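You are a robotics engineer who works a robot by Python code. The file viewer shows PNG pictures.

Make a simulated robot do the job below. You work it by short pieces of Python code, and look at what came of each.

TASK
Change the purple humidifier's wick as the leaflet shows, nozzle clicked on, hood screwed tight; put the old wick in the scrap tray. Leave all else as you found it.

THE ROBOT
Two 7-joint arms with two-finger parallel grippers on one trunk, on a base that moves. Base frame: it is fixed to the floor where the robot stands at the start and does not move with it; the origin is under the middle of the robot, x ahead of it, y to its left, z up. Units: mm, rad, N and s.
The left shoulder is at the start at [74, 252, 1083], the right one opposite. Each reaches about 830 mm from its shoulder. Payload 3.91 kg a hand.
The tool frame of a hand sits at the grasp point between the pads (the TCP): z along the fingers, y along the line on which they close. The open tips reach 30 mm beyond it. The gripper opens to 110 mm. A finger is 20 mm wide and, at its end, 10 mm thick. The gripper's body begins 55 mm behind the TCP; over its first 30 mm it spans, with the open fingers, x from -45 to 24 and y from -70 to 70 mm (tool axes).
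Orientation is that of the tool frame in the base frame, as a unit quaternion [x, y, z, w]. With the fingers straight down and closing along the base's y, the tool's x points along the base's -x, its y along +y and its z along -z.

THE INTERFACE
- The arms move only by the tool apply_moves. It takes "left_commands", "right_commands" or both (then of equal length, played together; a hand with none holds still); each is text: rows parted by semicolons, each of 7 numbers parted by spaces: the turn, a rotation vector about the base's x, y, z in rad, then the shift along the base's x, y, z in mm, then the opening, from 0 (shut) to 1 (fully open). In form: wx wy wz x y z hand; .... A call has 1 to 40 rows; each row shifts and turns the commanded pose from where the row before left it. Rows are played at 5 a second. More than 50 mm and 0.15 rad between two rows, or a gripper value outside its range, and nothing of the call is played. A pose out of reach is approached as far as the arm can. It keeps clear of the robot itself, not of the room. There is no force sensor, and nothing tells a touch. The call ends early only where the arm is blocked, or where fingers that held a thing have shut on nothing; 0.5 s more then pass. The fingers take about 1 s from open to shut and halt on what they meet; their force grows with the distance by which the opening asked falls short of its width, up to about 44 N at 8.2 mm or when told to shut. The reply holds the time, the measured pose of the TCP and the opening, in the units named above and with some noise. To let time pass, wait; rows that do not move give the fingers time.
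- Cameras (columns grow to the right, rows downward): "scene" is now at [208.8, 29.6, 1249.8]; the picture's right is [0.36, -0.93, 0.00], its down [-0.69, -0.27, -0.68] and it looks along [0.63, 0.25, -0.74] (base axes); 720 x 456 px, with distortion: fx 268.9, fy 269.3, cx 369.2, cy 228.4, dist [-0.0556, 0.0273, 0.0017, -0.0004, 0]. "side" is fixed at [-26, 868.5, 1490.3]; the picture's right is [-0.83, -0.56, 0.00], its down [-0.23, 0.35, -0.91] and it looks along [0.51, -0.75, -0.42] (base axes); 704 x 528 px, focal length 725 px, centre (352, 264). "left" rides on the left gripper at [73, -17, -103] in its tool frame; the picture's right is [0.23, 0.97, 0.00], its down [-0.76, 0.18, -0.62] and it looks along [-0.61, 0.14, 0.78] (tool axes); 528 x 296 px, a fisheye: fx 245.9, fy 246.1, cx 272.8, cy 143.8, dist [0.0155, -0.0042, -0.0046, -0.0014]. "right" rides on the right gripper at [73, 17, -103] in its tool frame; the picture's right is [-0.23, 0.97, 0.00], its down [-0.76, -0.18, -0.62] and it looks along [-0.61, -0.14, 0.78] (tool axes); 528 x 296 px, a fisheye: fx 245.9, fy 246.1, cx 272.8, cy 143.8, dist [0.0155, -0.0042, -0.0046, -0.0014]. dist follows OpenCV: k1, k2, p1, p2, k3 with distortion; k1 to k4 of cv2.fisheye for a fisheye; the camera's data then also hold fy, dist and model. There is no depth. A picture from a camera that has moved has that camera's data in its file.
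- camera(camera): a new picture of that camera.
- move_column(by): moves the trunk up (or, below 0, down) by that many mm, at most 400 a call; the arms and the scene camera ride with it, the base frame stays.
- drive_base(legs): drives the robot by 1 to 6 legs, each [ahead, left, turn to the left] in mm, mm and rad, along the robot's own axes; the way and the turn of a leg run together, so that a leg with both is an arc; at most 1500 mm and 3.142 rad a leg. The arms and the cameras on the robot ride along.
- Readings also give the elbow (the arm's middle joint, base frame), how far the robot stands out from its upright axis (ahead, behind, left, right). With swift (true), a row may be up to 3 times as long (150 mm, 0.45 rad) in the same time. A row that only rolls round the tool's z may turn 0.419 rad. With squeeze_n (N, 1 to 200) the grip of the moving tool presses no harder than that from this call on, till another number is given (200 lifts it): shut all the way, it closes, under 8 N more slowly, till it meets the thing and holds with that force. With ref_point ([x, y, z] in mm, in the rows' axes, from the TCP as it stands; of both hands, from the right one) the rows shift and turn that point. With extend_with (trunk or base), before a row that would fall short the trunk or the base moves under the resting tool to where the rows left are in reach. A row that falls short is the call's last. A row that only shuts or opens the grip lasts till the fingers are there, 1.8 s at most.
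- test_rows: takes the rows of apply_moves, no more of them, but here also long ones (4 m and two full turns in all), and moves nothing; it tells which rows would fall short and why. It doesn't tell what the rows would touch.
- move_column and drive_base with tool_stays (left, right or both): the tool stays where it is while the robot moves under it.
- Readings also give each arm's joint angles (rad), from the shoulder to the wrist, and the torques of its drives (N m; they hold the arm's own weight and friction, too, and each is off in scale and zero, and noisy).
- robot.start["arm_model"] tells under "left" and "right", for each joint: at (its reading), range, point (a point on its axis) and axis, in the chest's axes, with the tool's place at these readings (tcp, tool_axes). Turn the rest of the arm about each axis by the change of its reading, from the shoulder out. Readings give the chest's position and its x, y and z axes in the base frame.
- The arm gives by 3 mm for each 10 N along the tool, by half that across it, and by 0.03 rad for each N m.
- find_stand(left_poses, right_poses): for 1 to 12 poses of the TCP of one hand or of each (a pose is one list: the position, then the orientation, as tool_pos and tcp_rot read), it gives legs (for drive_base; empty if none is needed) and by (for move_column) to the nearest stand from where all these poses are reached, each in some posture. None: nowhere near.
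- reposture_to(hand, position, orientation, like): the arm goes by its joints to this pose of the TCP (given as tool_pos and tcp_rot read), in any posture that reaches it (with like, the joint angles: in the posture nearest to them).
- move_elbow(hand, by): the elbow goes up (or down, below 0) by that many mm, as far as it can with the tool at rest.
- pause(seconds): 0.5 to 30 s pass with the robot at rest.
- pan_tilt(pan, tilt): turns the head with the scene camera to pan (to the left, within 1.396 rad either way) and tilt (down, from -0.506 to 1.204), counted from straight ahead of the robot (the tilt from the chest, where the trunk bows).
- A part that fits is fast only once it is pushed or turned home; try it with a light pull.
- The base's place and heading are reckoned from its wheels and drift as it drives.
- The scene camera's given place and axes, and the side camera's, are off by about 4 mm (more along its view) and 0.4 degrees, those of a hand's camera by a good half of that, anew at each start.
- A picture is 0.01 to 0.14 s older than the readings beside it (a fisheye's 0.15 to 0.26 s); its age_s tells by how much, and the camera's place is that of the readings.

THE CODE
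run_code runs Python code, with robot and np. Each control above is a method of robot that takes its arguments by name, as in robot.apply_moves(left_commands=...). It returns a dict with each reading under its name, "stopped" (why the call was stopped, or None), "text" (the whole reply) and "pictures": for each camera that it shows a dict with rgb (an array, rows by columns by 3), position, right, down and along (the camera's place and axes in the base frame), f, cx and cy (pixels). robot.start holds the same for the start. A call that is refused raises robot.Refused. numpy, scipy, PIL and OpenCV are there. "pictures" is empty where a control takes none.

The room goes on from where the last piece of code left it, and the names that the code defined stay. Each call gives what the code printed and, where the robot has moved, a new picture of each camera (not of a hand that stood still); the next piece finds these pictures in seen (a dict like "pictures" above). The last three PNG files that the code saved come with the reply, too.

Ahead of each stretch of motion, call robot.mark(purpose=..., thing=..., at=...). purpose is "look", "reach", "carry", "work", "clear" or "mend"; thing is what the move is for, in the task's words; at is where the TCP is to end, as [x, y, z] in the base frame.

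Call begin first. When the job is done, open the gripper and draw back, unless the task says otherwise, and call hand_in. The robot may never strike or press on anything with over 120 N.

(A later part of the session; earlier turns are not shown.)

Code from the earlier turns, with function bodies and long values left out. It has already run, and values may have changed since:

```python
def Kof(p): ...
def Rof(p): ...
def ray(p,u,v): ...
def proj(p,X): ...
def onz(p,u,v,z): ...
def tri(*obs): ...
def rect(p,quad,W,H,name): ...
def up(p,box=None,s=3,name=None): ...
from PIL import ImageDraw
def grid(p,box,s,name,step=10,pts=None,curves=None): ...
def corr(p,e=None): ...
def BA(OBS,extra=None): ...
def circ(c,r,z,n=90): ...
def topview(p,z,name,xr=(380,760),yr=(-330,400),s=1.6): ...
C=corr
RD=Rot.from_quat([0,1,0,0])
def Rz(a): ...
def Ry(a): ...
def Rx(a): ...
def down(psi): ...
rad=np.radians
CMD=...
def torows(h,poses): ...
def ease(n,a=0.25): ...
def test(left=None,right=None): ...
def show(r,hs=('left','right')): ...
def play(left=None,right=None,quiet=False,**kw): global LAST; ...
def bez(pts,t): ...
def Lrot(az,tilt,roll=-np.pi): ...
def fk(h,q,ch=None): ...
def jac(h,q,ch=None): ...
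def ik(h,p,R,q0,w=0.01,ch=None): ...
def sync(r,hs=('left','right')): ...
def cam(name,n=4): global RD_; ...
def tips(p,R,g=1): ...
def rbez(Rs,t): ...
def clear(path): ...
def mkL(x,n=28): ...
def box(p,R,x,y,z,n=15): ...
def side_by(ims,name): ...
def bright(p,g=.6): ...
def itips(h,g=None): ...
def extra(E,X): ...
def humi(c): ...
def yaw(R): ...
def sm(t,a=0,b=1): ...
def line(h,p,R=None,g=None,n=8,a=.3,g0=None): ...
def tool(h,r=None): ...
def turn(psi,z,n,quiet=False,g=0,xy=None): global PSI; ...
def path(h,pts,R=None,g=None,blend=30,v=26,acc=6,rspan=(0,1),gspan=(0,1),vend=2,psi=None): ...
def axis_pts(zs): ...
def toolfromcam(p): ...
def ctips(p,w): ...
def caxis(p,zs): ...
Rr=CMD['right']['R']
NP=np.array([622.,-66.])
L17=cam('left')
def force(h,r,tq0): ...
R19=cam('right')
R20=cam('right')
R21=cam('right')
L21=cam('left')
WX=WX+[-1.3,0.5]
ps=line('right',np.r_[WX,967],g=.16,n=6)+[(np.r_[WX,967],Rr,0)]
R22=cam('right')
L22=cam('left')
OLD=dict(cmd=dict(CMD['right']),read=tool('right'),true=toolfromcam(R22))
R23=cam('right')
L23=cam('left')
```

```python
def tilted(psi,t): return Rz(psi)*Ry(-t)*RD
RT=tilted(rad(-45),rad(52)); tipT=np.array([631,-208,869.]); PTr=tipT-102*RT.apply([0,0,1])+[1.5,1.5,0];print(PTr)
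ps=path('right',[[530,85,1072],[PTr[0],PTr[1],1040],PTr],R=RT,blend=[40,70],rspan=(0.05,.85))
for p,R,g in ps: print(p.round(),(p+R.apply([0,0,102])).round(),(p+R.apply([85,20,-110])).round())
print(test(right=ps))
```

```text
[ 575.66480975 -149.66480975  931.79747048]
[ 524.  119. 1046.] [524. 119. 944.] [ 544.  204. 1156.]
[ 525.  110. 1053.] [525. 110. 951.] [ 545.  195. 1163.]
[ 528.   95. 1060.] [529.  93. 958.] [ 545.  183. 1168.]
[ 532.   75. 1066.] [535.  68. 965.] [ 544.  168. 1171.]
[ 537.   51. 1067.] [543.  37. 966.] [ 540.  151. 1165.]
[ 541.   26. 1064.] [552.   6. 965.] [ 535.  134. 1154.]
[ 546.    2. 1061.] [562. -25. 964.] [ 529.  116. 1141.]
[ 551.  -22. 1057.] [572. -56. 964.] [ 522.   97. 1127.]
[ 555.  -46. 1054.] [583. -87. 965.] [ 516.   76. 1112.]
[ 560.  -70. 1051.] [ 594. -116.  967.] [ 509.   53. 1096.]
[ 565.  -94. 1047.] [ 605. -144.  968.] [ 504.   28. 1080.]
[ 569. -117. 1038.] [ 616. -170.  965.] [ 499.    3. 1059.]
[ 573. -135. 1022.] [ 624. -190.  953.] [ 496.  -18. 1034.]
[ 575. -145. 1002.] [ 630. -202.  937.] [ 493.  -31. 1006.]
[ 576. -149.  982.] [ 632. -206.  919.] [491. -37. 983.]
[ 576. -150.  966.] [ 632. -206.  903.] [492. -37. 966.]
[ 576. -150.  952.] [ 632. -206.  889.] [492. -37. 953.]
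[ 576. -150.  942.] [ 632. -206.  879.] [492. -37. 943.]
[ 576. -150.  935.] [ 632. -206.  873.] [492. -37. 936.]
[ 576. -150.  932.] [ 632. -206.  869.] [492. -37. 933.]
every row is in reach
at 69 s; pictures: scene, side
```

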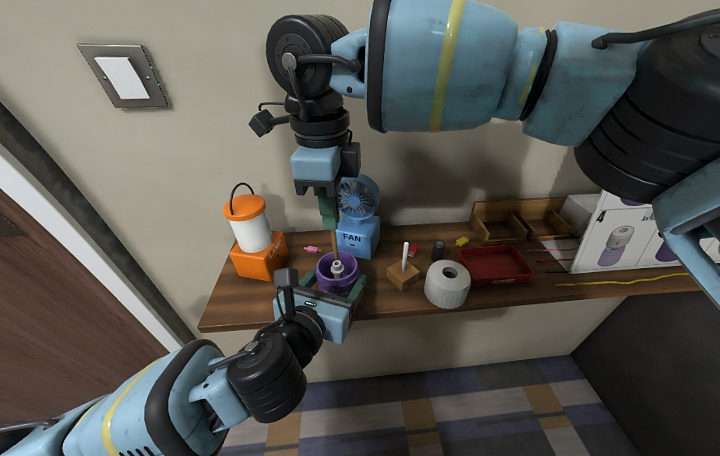

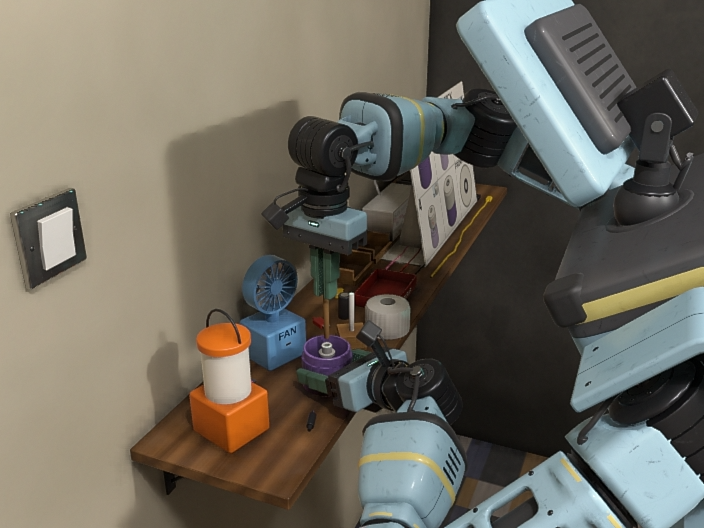

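```python
RT=tilted(rad(-45),rad(50)); PTr=tipT-102*RT.apply([0,0,1])+[1.5,1.5,0]
robot.mark(purpose='carry',thing='old wick',at=PTr.round().tolist())
ps=path('right',[[530,85,1078],[PTr[0],PTr[1],1050],PTr],R=RT,blend=[40,70],rspan=(0.05,.85))
r=play(right=ps)
R24=cam('right');S24=cam('scene');D24=cam('side')
side_by([up(bright(R24),(170,0,380,150),4),up(D24,(330,230,440,340),5.5)],'a.png')
```

```text
t 73.5 stopped None
  left [506.2, 124.5, 896.4] err [-0.7  0.4  2.3] [-0.002 -0.002 -0.   ] open 74.7 
    q [1.333, 0.52, -1.257, 2.178, -0.225, -1.161, -1.976] tq [15.12, 0.11, 3.88, 2.86, -0.19, 0.24, -0.07]
  right [575.0, -151.2, 935.4] err [-2.2  0.   0.8] [0.002 0.001 0.005] open 6.9 
    q [2.536, 0.538, -2.168, 2.004, -1.99, 1.724, -0.749] tq [17.34, -0.83, 8.43, -0.58, -0.79, 0.46, -0.13]
at 74 s; pictures: scene, right, side, a.png
```

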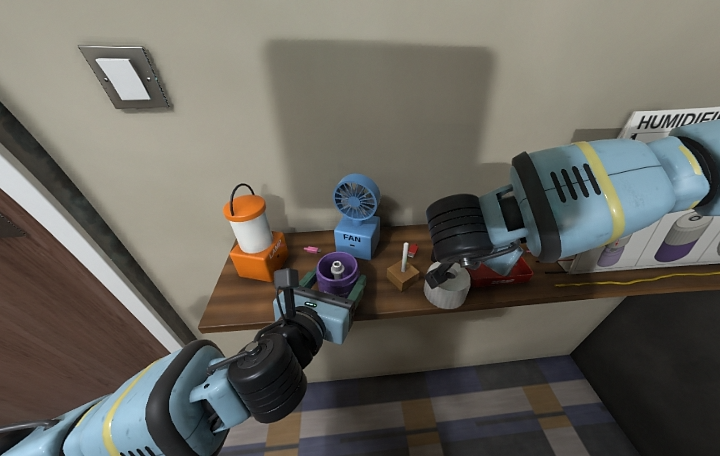

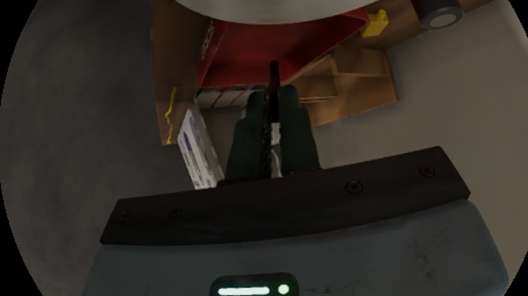

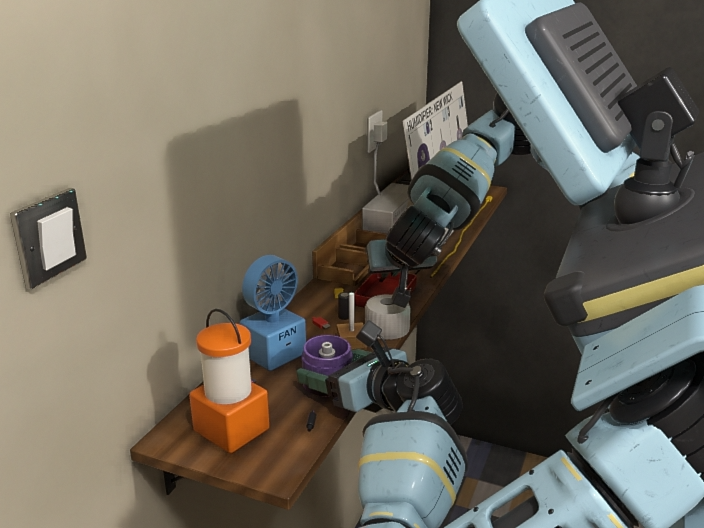

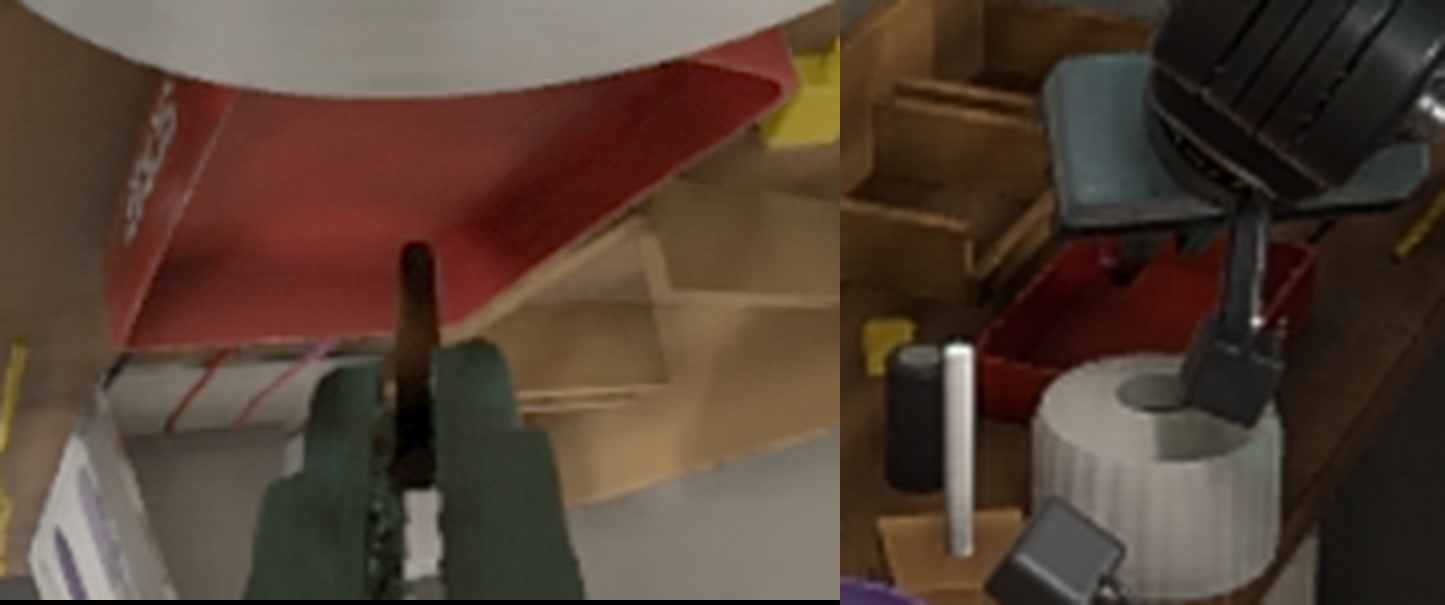

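```python
r=play(right=[(PTr,RT,.22),(PTr,RT,.22)],quiet=True)
R25=cam('right')
NW=np.array([555.,6.])
robot.mark(purpose='reach',thing='new wick',at=[554,4,966])
ps=path('right',[[PTr[0],PTr[1],1012],np.r_[NW,1015],np.r_[NW,992]],R=Rr,blend=[50,25],rspan=(0.05,.8))
for p,R,g in ps[::2]: print(p.round(),(p+R.apply([0,0,30])).round(),(p+R.apply([85,20,-110])).round())
r=play(right=ps)
R26=cam('right');L26=cam('left');S26=cam('scene');D26=cam('side')
side_by([grid(bright(C(R26)),(240,20,310,130),8,None,pts=caxis(R26,[39,106])),grid(bright(C(L26)),(370,10,470,120),8,None)],'a.png')
up(S26,(380,220,550,320),6,'b.png')
```

```text
[ 577. -151.  940.] [ 593. -167.  921.] [493. -39. 946.]
[ 577. -151.  969.] [ 592. -167.  948.] [501. -34. 986.]
[ 575. -136. 1003.] [ 585. -149.  978.] [ 521.  -14. 1047.]
[ 571. -106. 1013.] [ 577. -116.  985.] [ 542.   12. 1083.]
[ 566.  -73. 1013.] [569. -78. 984.] [ 562.   32. 1106.]
[ 560.  -33. 1014.] [561. -33. 984.] [ 578.   54. 1123.]
[ 556.   -2. 1011.] [556.  -2. 981.] [ 576.   83. 1121.]
[555.   6. 996.] [555.   6. 966.] [ 575.   91. 1106.]
t 78.0 stopped None
  left [506.3, 124.4, 896.4] err [-0.6  0.3  2.3] [-0.002 -0.002 -0.   ] open 74.7 
    q [1.335, 0.52, -1.255, 2.18, -0.223, -1.162, -1.977] tq [14.61, 0.22, 3.98, 2.62, -0.39, 0.25, 0.0]
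  right [553.3, 5.1, 991.8] err [-1.7 -0.9 -0.2] [-0.001 -0.001 -0.003] open 23.9 
    q [2.461, 0.419, -1.778, 1.534, -1.251, 1.525, -0.293] tq [19.35, -0.26, 9.71, -0.44, -0.17, -0.02, -0.21]
at 78 s; pictures: scene, right, side, a.png, b.png
```

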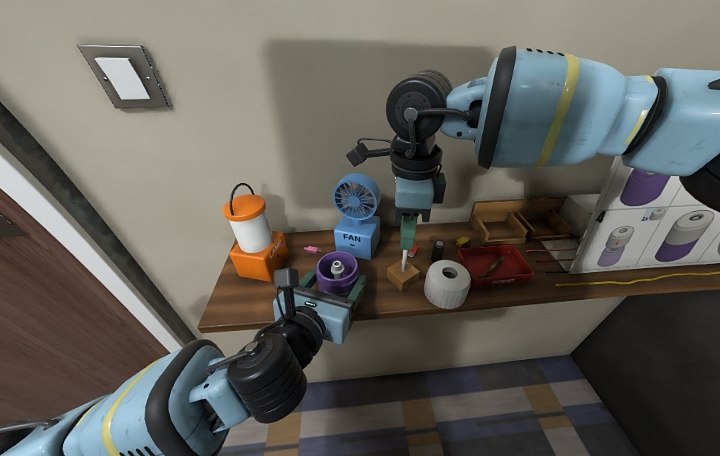

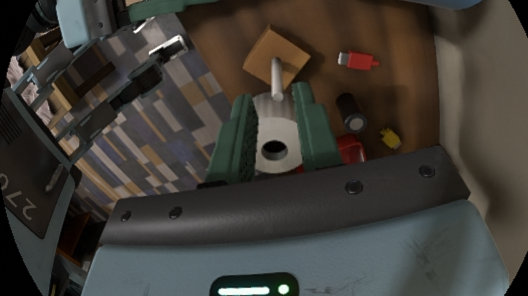

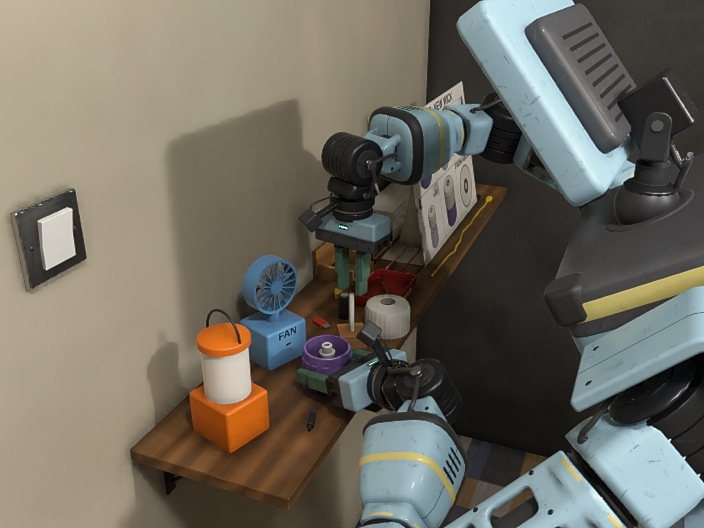

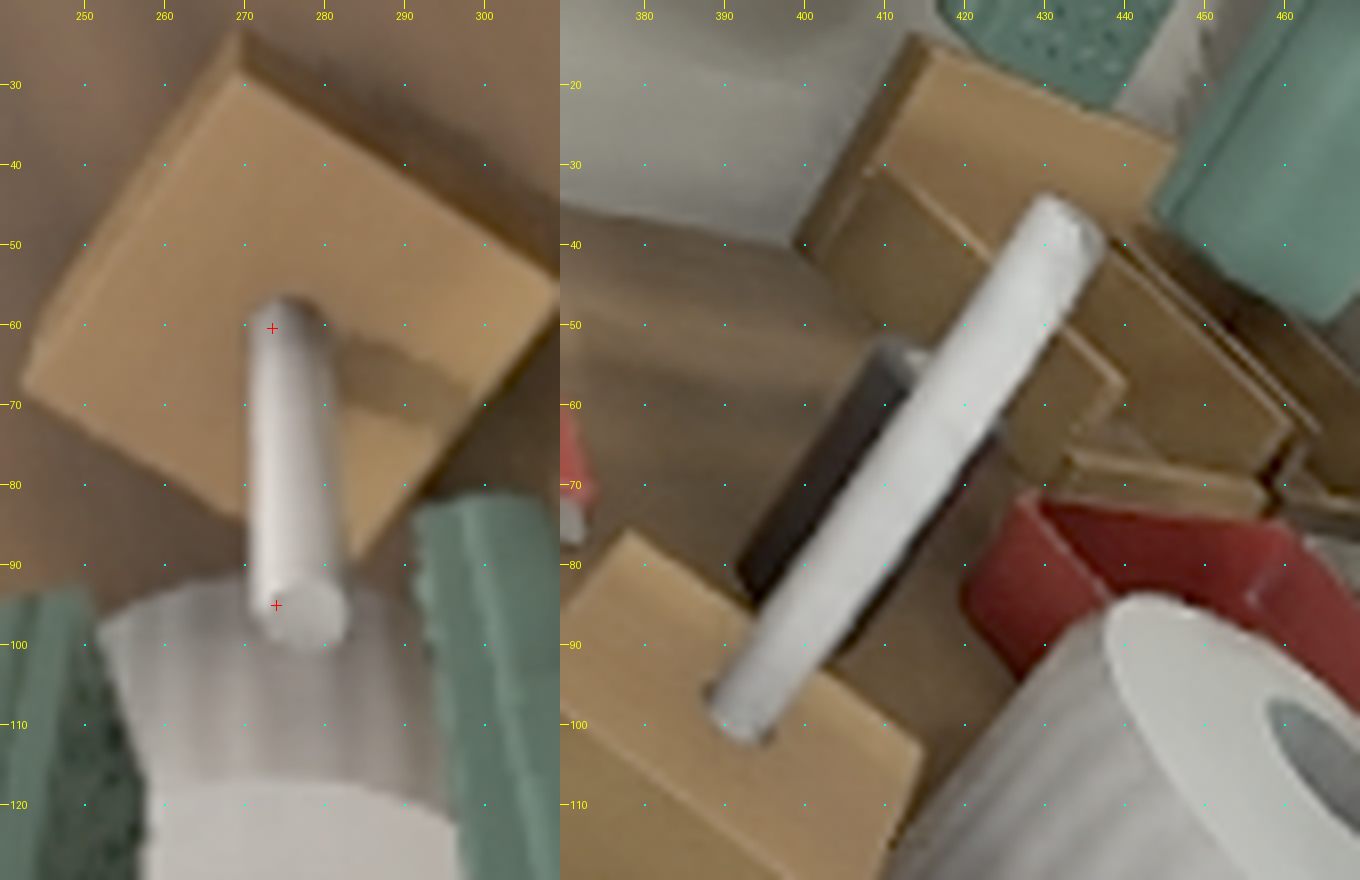

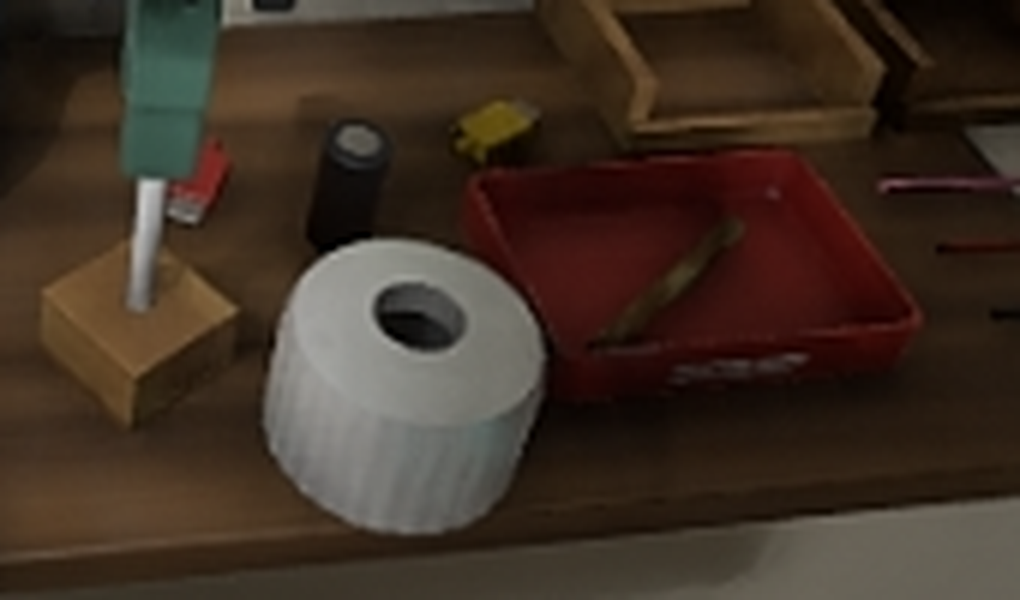

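```python
print(tri((C(R26),277.3,96.3),(C(L26),433.5,37.3)),tri((C(R26),275.5,61),(C(L26),392.3,98.7)),toolfromcam(R26)[0])
NW=NW+[1.7,-0.6]
r=play(right=line('right',np.r_[NW,966],g=.16,n=6)+[(np.r_[NW,966],Rr,0)],squeeze_n=14)
R27=cam('right')
robot.mark(purpose='carry',thing='new wick',at=[522,122,966])
r=play(right=line('right',np.r_[NW,1000],n=6))
R28=cam('right');L28=cam('left')
side_by([grid(bright(C(p)),(240,20,310,130),6,None,pts=caxis(p,[13,101])) for p in(R27,R28)]+[grid(bright(C(L28)),(370,10,470,120),6,None)],'a.png')
```

```text
(array([557.5,   2.2, 952.1]), [1.4, 1.4]) (array([557. ,   2.8, 885.2]), [1.2, 1.2]) [554.81911616   3.30075476 993.0004491 ]
t 80.3 stopped None
  left [506.3, 124.4, 896.3] err [-0.6  0.3  2.2] [-0.002 -0.002 -0.   ] open 74.7 
    q [1.335, 0.52, -1.255, 2.18, -0.223, -1.162, -1.977] tq [14.94, 0.41, 3.83, 2.91, -0.22, 0.13, -0.06]
  right [554.4, 4.1, 968.0] err [-2.3 -1.3  2. ] [-0.001 -0.004 -0.003] open 6.9 
    q [2.424, 0.426, -1.796, 1.555, -1.286, 1.489, -0.284] tq [20.38, 0.57, 9.63, -0.39, -0.25, -0.03, -0.19]
t 82.0 stopped None
  left [506.3, 124.4, 896.3] err [-0.6  0.3  2.2] [-0.002 -0.003 -0.   ] open 74.7 
    q [1.335, 0.52, -1.255, 2.18, -0.223, -1.162, -1.977] tq [14.84, 0.4, 3.91, 2.78, -0.24, 0.12, -0.05]
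  right [555.1, 2.6, 1000.0] err [-1.6 -2.8  0. ] [-0.001 -0.004 -0.003] open 6.8 
    q [2.464, 0.422, -1.761, 1.525, -1.25, 1.548, -0.302] tq [19.91, -0.57, 9.89, -0.97, -0.18, 0.0, -0.19]
at 82 s; pictures: scene, right, side, a.png
```

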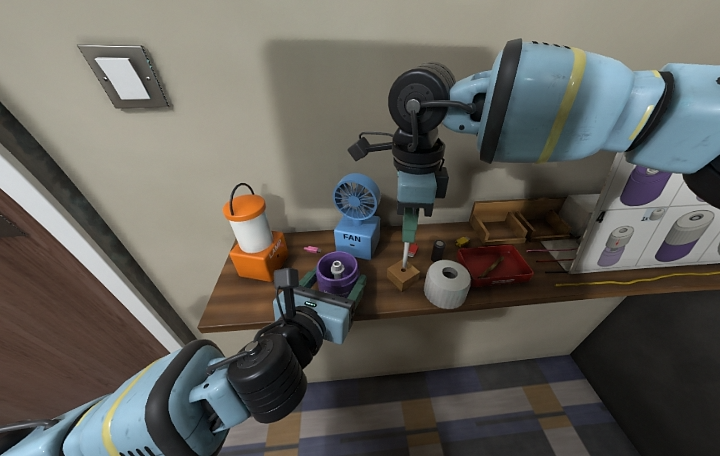

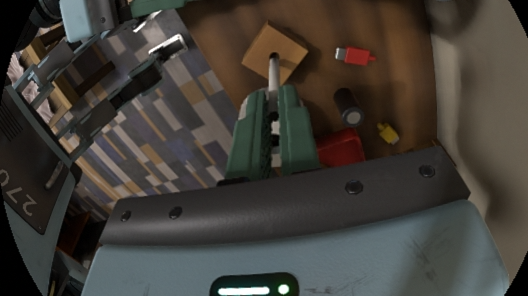

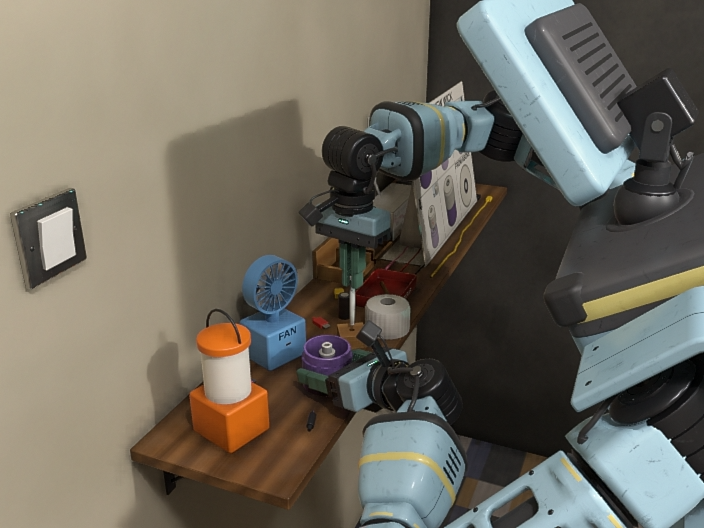

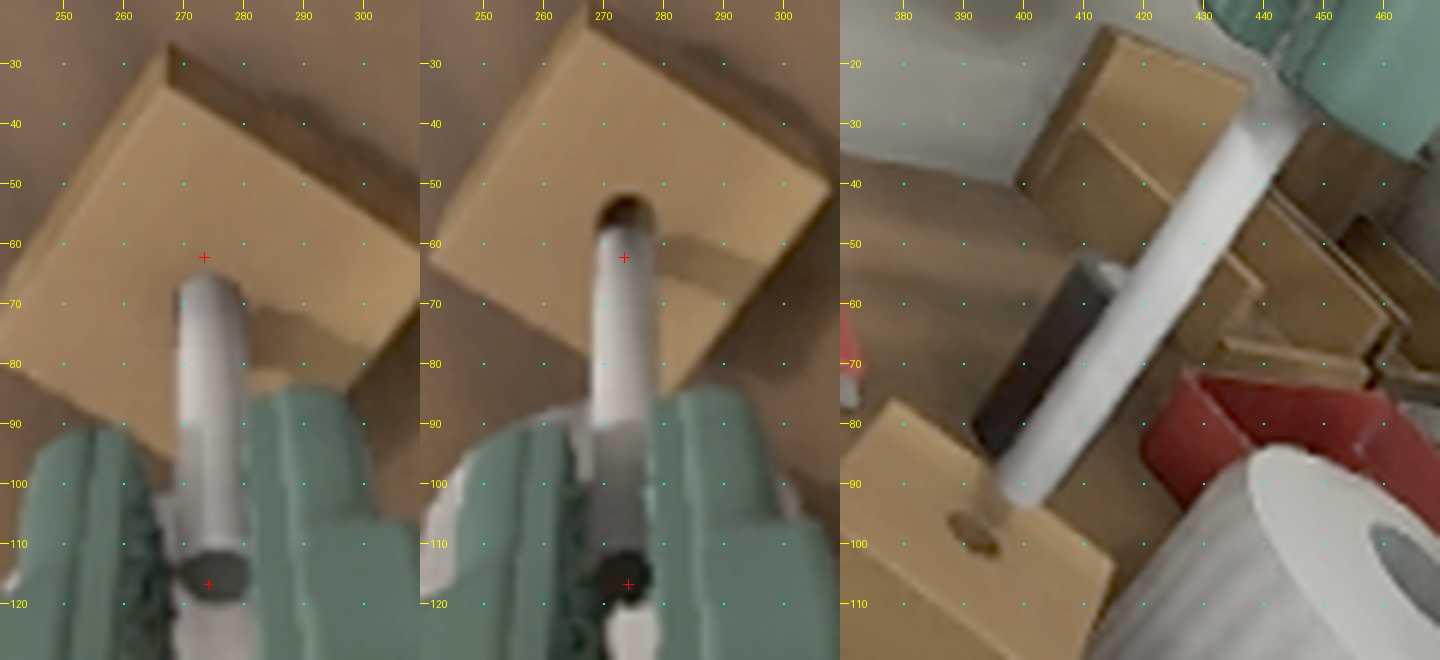

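```python
IX=np.array([522.5,122.8])
ps=path('right',[np.r_[NW,1046],np.r_[IX,1050],np.r_[IX,1036]],blend=[45,14])
r=play(right=ps)
R29=cam('right');L29=cam('left');S29=cam('scene');D29=cam('side');print(toolfromcam(R29)[0])
TB=np.array([522.5,121.4])
side_by([grid(bright(C(R29)),(250,35,300,100),12,None),grid(bright(C(L29),.9),(260,20,320,85),12,None,curves=[circ(TB,4,z) for z in(928,934,940)])],'a.png')
```

```text
t 84.5 stopped None
  left [506.3, 124.4, 896.3] err [-0.6  0.3  2.2] [-0.002 -0.003 -0.   ] open 74.7 
    q [1.335, 0.518, -1.255, 2.178, -0.225, -1.161, -1.976] tq [15.08, -0.07, 4.02, 2.58, -0.19, 0.1, -0.05]
  right [520.4, 120.5, 1036.2] err [-2.1 -2.3  0.2] [-0.001 -0.001 -0.   ] open 6.8 
    q [2.498, 0.093, -1.709, 1.271, -1.176, 1.595, -0.213] tq [20.08, 2.8, 9.01, -0.73, -0.32, -0.05, -0.16]
[ 520.70338716  120.43825408 1035.22012331]
at 85 s; pictures: scene, right, side, a.png
```

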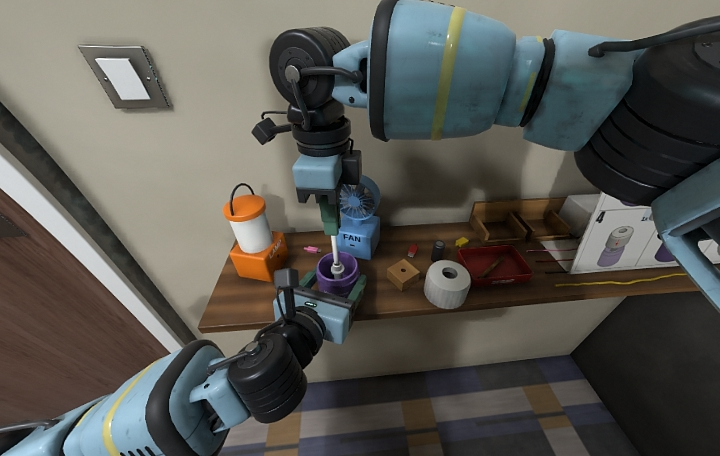

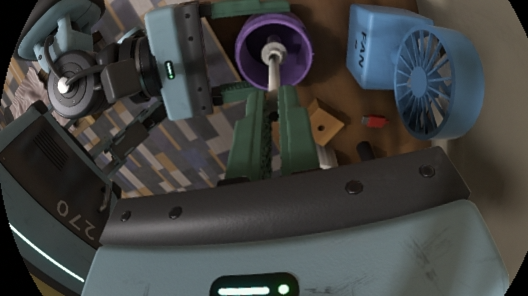

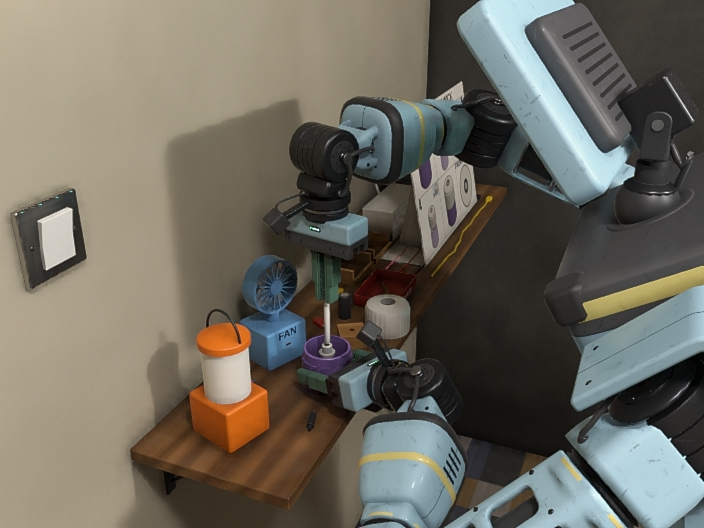

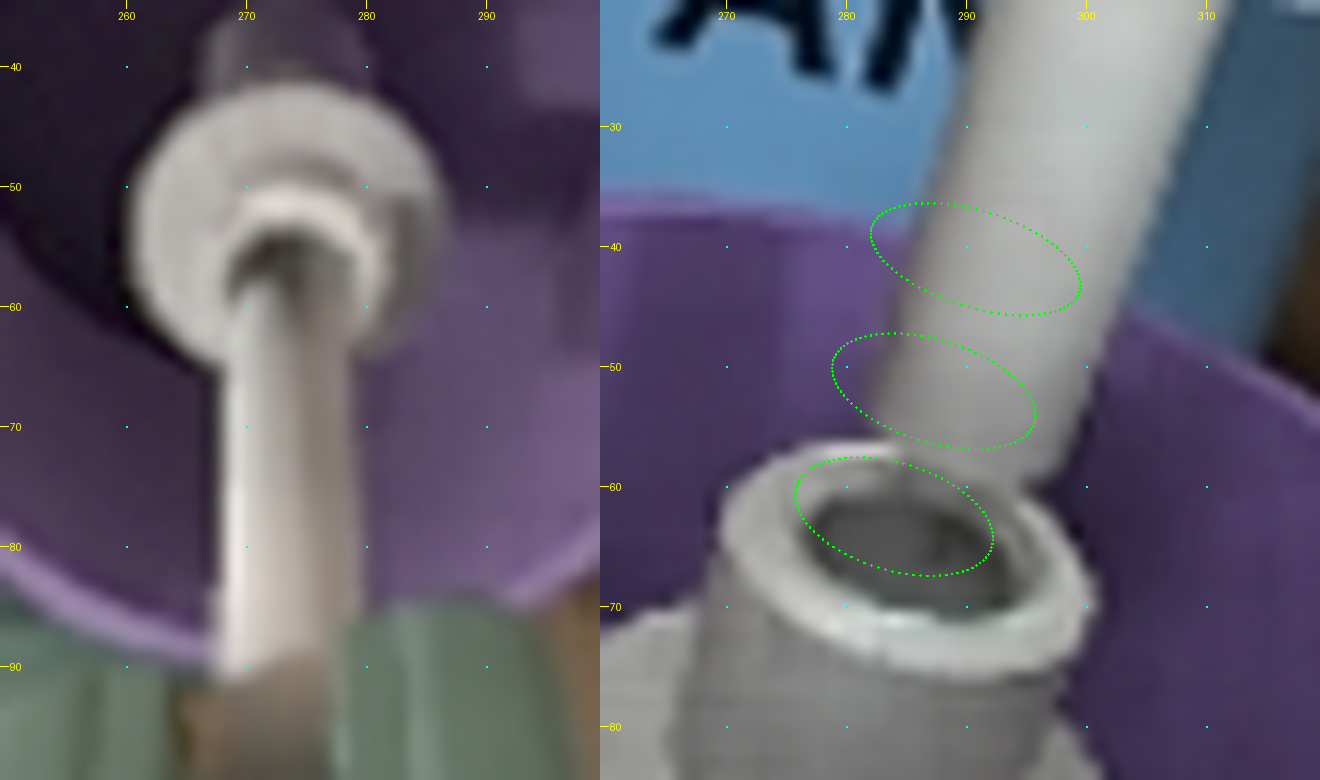

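```python
IX=IX+[0.2,0.6]; tq0=np.array(r['right_joint torques'])
r=play(right=[(np.r_[IX,z],Rr,0) for z in(1034.5,1032,1029,1026,1022)]);print(force('right',r,tq0))
R30=cam('right');L30=cam('left')
side_by([grid(bright(C(R30)),(250,35,300,130),8,None),grid(bright(C(L30),.9),(260,20,320,85),12,None)],'a.png')
```

```text
t 85.7 stopped None
  left [506.3, 124.4, 896.3] err [-0.6  0.3  2.2] [-0.002 -0.003 -0.   ] open 74.7 
    q [1.333, 0.52, -1.255, 2.176, -0.225, -1.157, -1.976] tq [14.8, -0.12, 3.95, 3.49, -0.22, 0.28, -0.07]
  right [519.8, 122.6, 1032.5] err [-2.9 -0.8 10.5] [ 0.004 -0.007 -0.004] open 6.8 
    q [2.491, 0.094, -1.709, 1.278, -1.187, 1.583, -0.209] tq [11.48, 0.29, 4.12, 0.99, -0.09, -0.1, -0.09]
[ -0.7   0.8 -18.1]
at 86 s; pictures: scene, right, side, a.png
```

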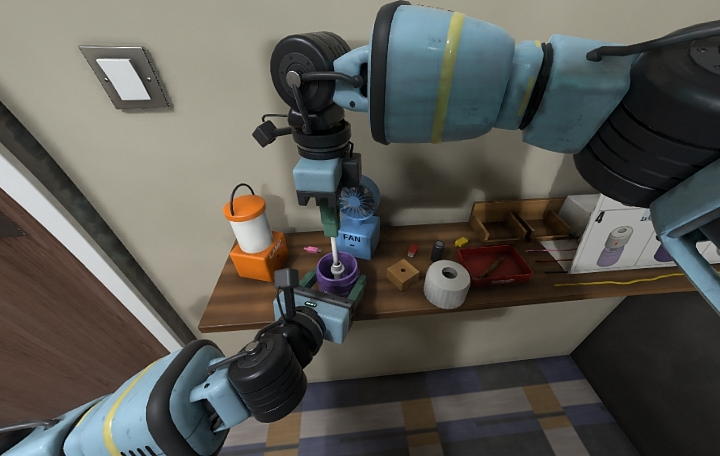

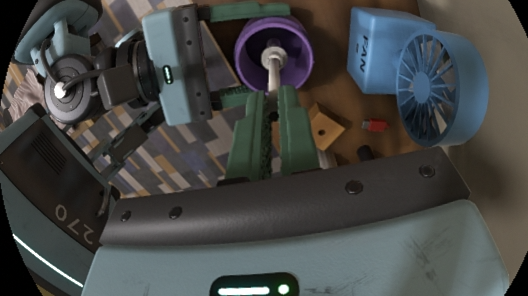

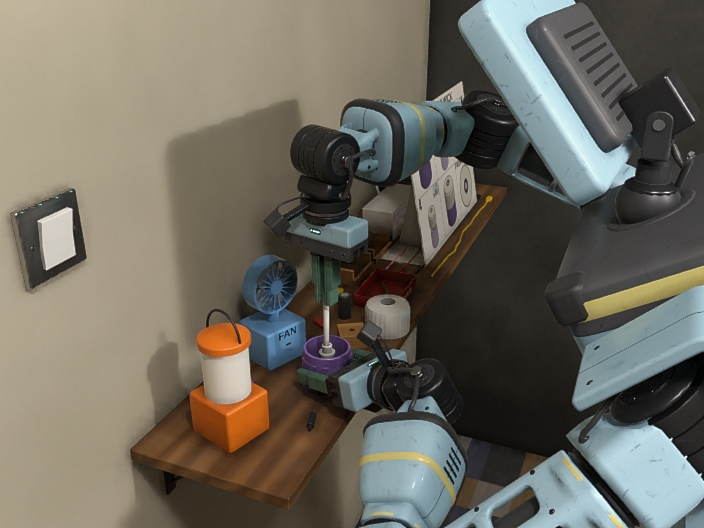

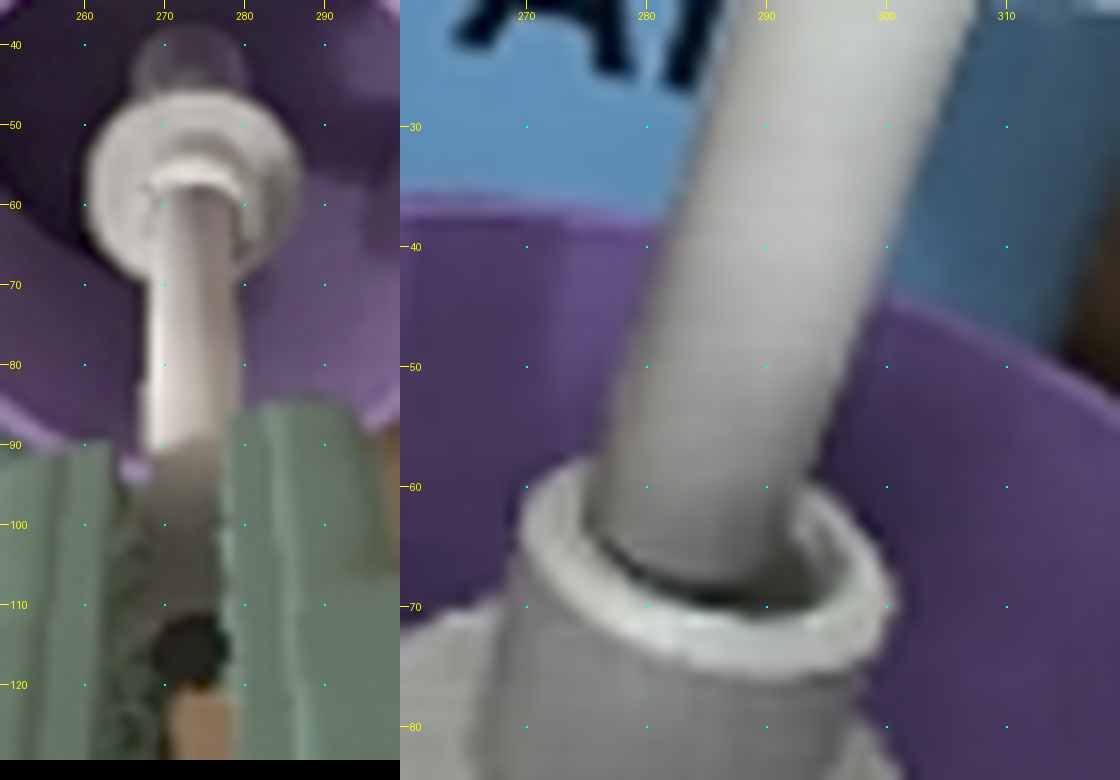

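```python
robot.mark(purpose='mend',thing='new wick',at=[522,121,1034])
IX=IX+[0.1,-1.2]
r=play(right=[(np.r_[IX+[0,.8],1029],Rr,0),(np.r_[IX,1033.5],Rr,0)]);print(force('right',r,tq0))
def look_ins():
    Rn=cam('right');Ln=cam('left');print(toolfromcam(Rn)[0].round(1))
    a=grid(bright(C(Ln),.9),(260,20,320,85),12,None);d=ImageDraw.Draw(a)
    for s in(-9,0,9): d.line([((285+s+.5-260)*12,(66.5-20)*12),((285+.326*46+s*1.08+.5-260)*12,.5*12)],fill='red')
    side_by([grid(bright(C(Rn)),(250,35,300,100),12,None),a],'a.png');return Rn,Ln
R31,L31=look_ins()
```

```text
t 86.4 stopped None
  left [506.3, 124.3, 896.3] err [-0.6  0.2  2.2] [-0.002 -0.003 -0.   ] open 74.7 
    q [1.335, 0.52, -1.255, 2.18, -0.225, -1.161, -1.977] tq [14.56, 0.37, 3.89, 2.82, -0.31, 0.29, 0.01]
  right [518.9, 121.3, 1033.7] err [-3.9 -0.9  0.2] [-0.001 -0.004 -0.003] open 6.8 
    q [2.492, 0.094, -1.707, 1.278, -1.182, 1.592, -0.209] tq [19.81, 2.54, 9.1, -1.17, -0.18, 0.14, -0.14]
[-0.7 -0.6 -0.1]
[ 519.6  119.7 1032. ]
at 86 s; pictures: scene, side, a.png
```

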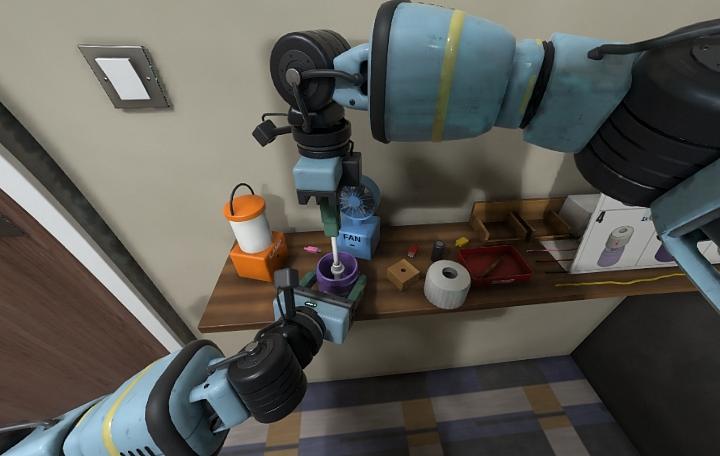

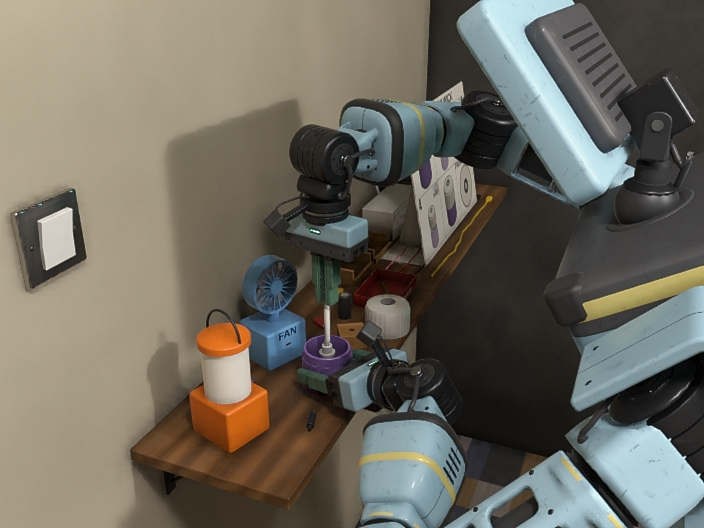

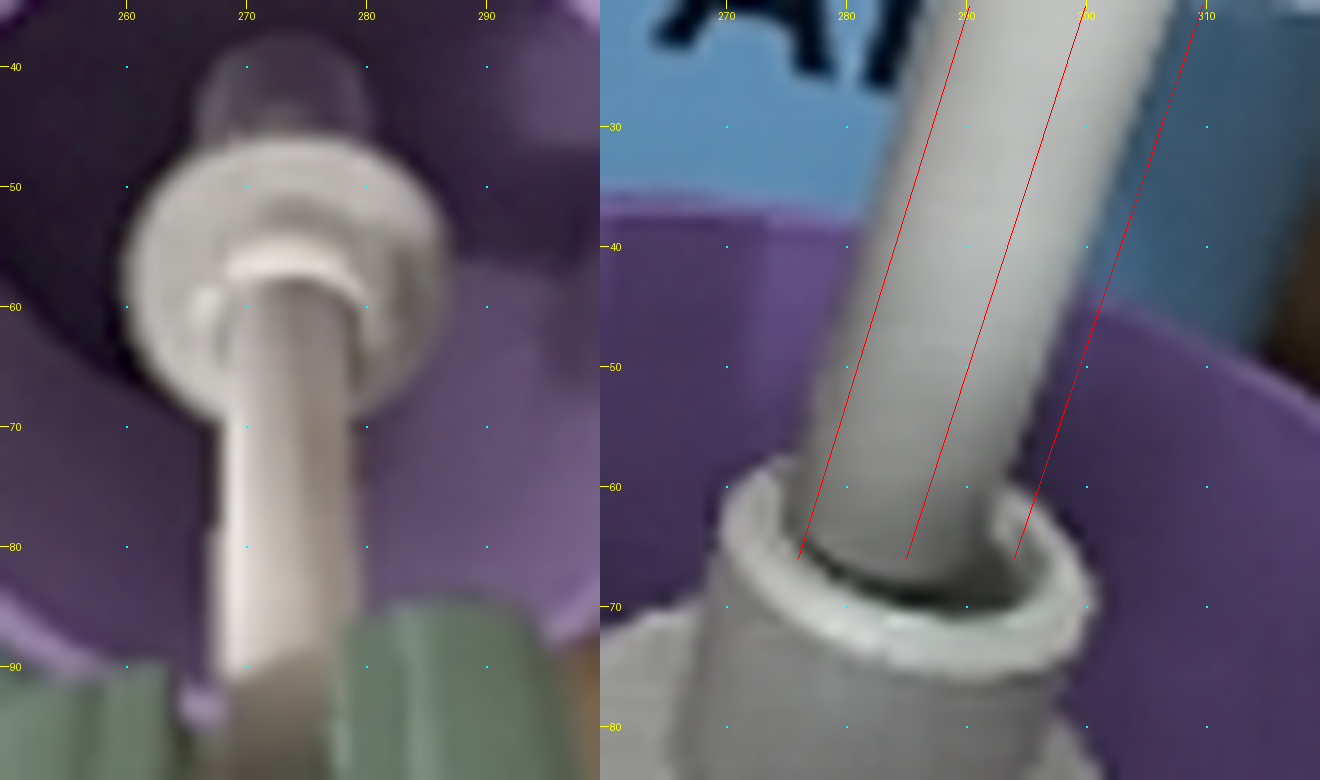

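```python
IX=IX+[-0.1,-1.0]
r=play(right=[(np.r_[IX,1034.2],Rr,0)]);print(force('right',r,tq0))
R31,L31=look_ins()
```

```text
t 86.9 stopped None
  left [506.3, 124.3, 896.3] err [-0.6  0.2  2.2] [-0.002 -0.003 -0.   ] open 74.7 
    q [1.335, 0.52, -1.255, 2.18, -0.225, -1.161, -1.976] tq [14.78, 0.36, 4.07, 2.97, -0.32, 0.22, -0.03]
  right [520.1, 119.0, 1034.7] err [-2.6 -2.2  0.5] [-0.003 -0.003 -0.003] open 6.8 
    q [2.494, 0.096, -1.707, 1.274, -1.182, 1.595, -0.213] tq [20.28, 2.35, 9.1, -1.03, -0.13, 0.1, -0.21]
[-1.  -0.3  0.5]
[ 522.3  119.1 1034.4]
at 87 s; pictures: scene, side, a.png
```

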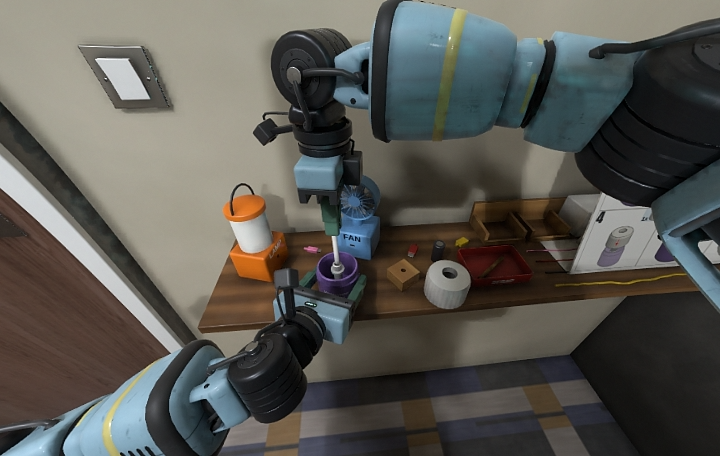

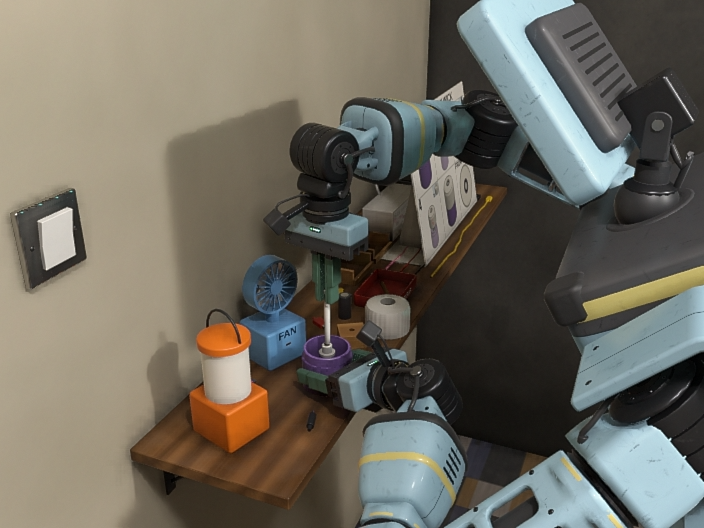

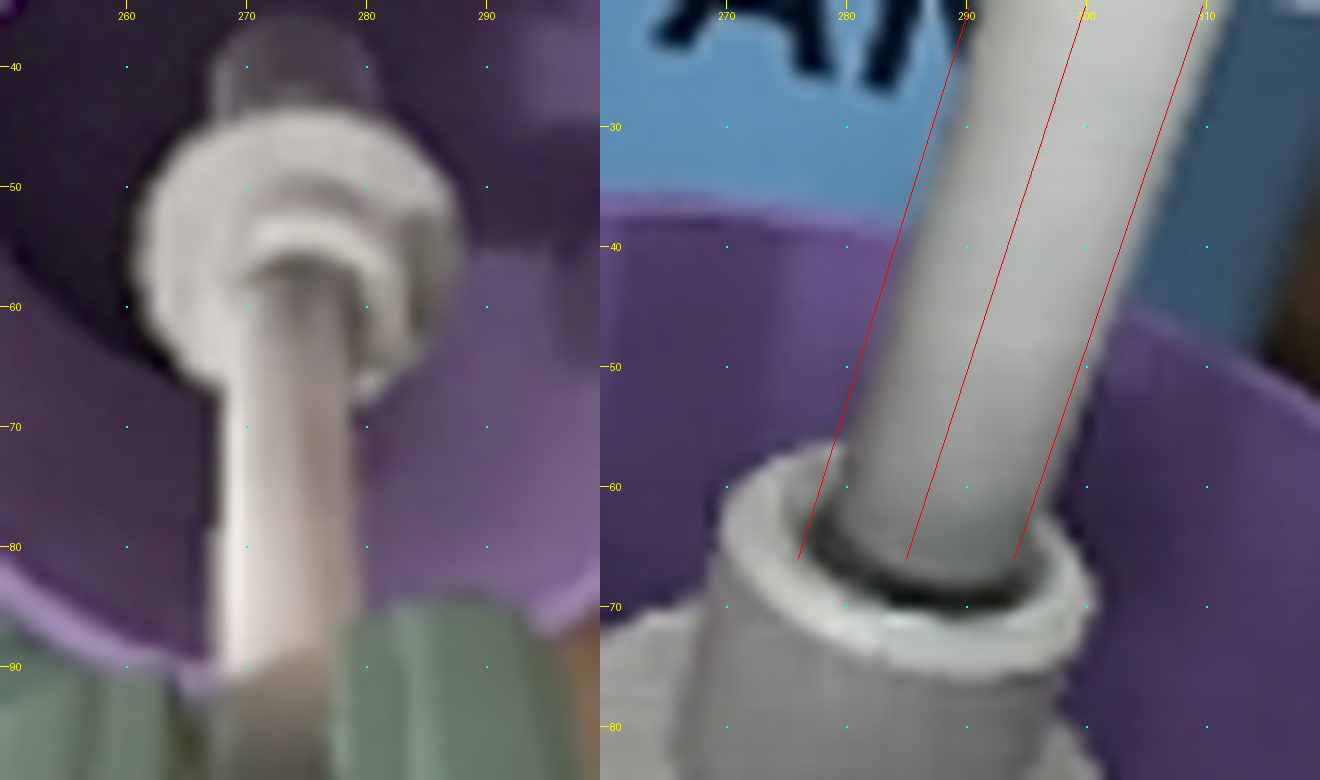

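```python
IX=IX+[0.5,0.3]
robot.mark(purpose='carry',thing='new wick',at=[522,121,968])
r=play(right=[(np.r_[IX,1029.5],Rr,0)]);print(force('right',r,tq0))
R31,L31=look_ins()
```

```text
t 87.5 stopped None
  left [506.3, 124.3, 896.3] err [-0.6  0.2  2.2] [-0.002 -0.002 -0.   ] open 74.7 
    q [1.335, 0.52, -1.255, 2.18, -0.225, -1.161, -1.977] tq [14.97, 0.21, 4.03, 2.83, -0.34, 0.17, -0.02]
  right [521.3, 121.4, 1029.5] err [-1.9 -0.1  0. ] [ 0.    -0.003 -0.003] open 6.8 
    q [2.485, 0.098, -1.71, 1.279, -1.187, 1.587, -0.211] tq [19.74, 1.77, 8.76, -1.08, -0.25, 0.17, -0.21]
[-0.8 -0.3 -0.8]
[ 521.9  120.1 1029.7]
at 88 s; pictures: scene, right, side, a.png
```

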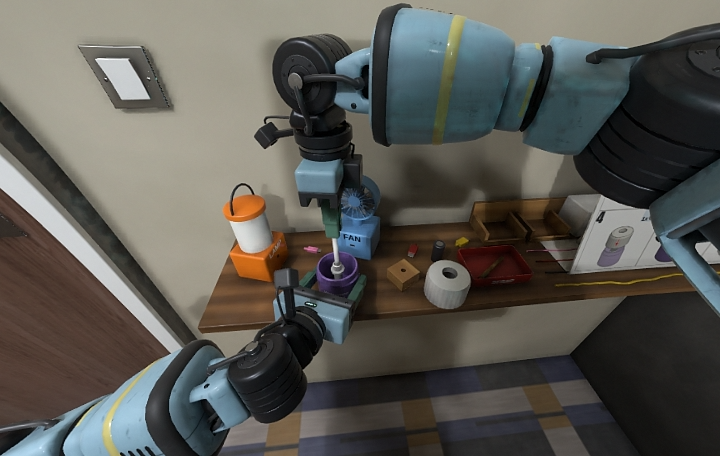

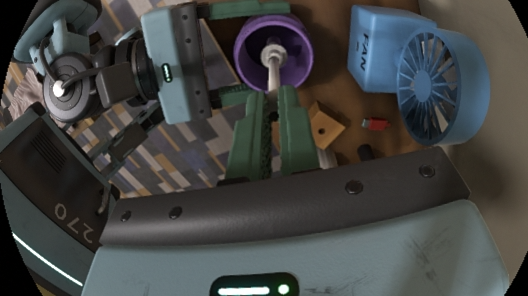

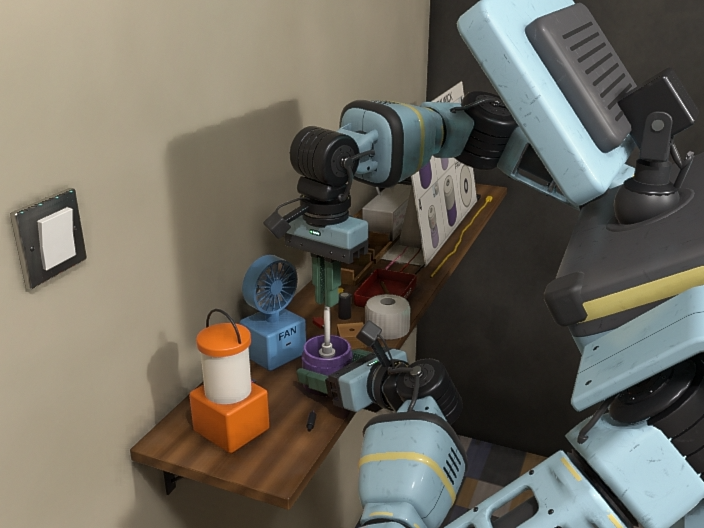

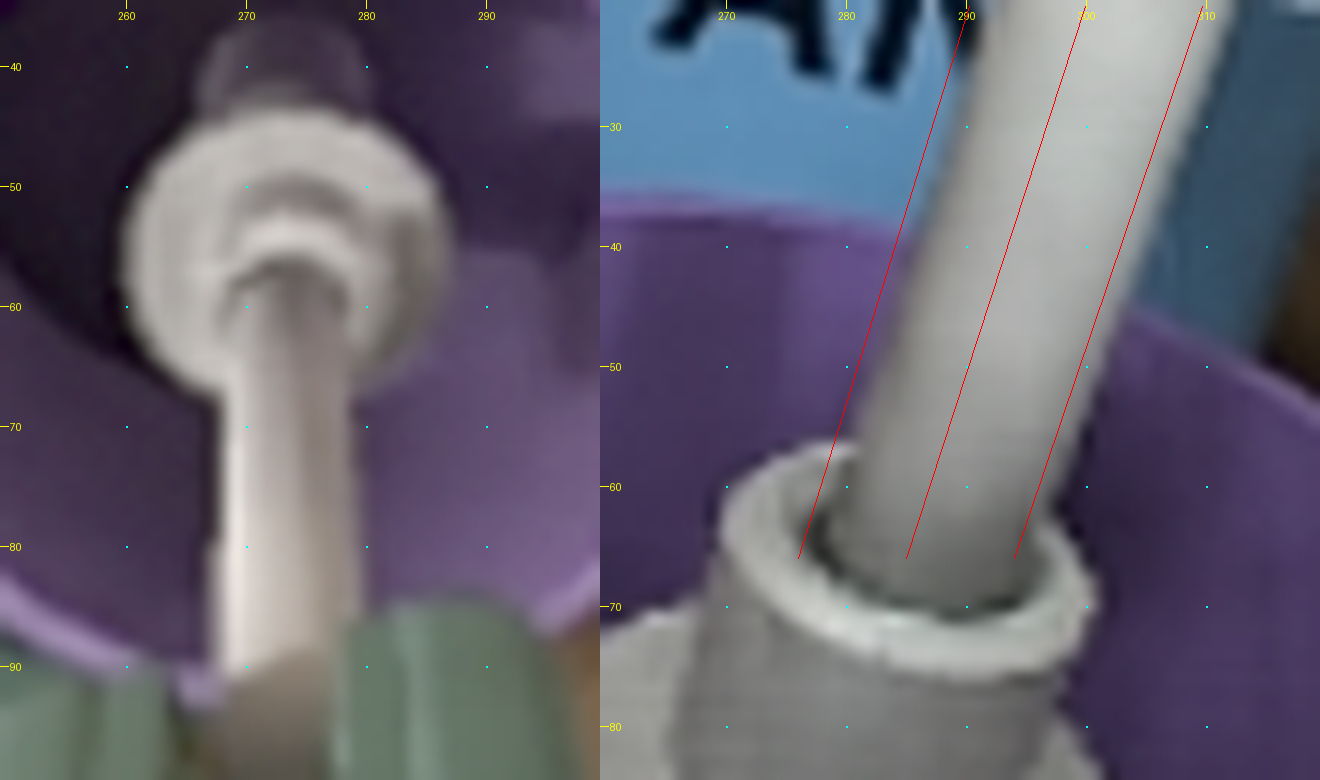

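```python
IX=IX+[0,0.5]
r=play(right=line('right',np.r_[IX,1012],n=4),quiet=True);F=force('right',r,tq0);print(r['right_tool_pos'],F)
if F[2]>-6:
    r=play(right=path('right',[np.r_[IX+[-.3,.3],967]],v=9));print(force('right',r,tq0))
R32=cam('right');L32=cam('left');print(toolfromcam(R32)[0])
side_by([grid(bright(C(R32)),(220,30,330,160),6,None,pts=caxis(R32,[13,39,52])),grid(bright(C(L32)),(220,0,350,130),6,None)],'a.png')
```

```text
[520.0, 122.7, 1012.0] [-0.3  0.5 -0.1]
t 90.4 stopped None
  left [506.2, 124.4, 896.3] err [-0.7  0.3  2.2] [-0.002 -0.003 -0.   ] open 74.7 
    q [1.335, 0.52, -1.255, 2.18, -0.223, -1.162, -1.977] tq [15.2, -0.07, 3.91, 2.66, -0.28, 0.34, -0.05]
  right [519.9, 121.7, 967.4] err [-3.  -0.6  0.4] [-0.004 -0.004 -0.003] open 6.8 
    q [2.416, 0.103, -1.782, 1.342, -1.237, 1.475, -0.178] tq [18.87, -0.06, 8.91, -0.13, -0.01, -0.31, -0.17]
[-2.   2.7 -2.7]
[522.81316225 121.30725494 967.64062836]
at 90 s; pictures: scene, right, side, a.png
```

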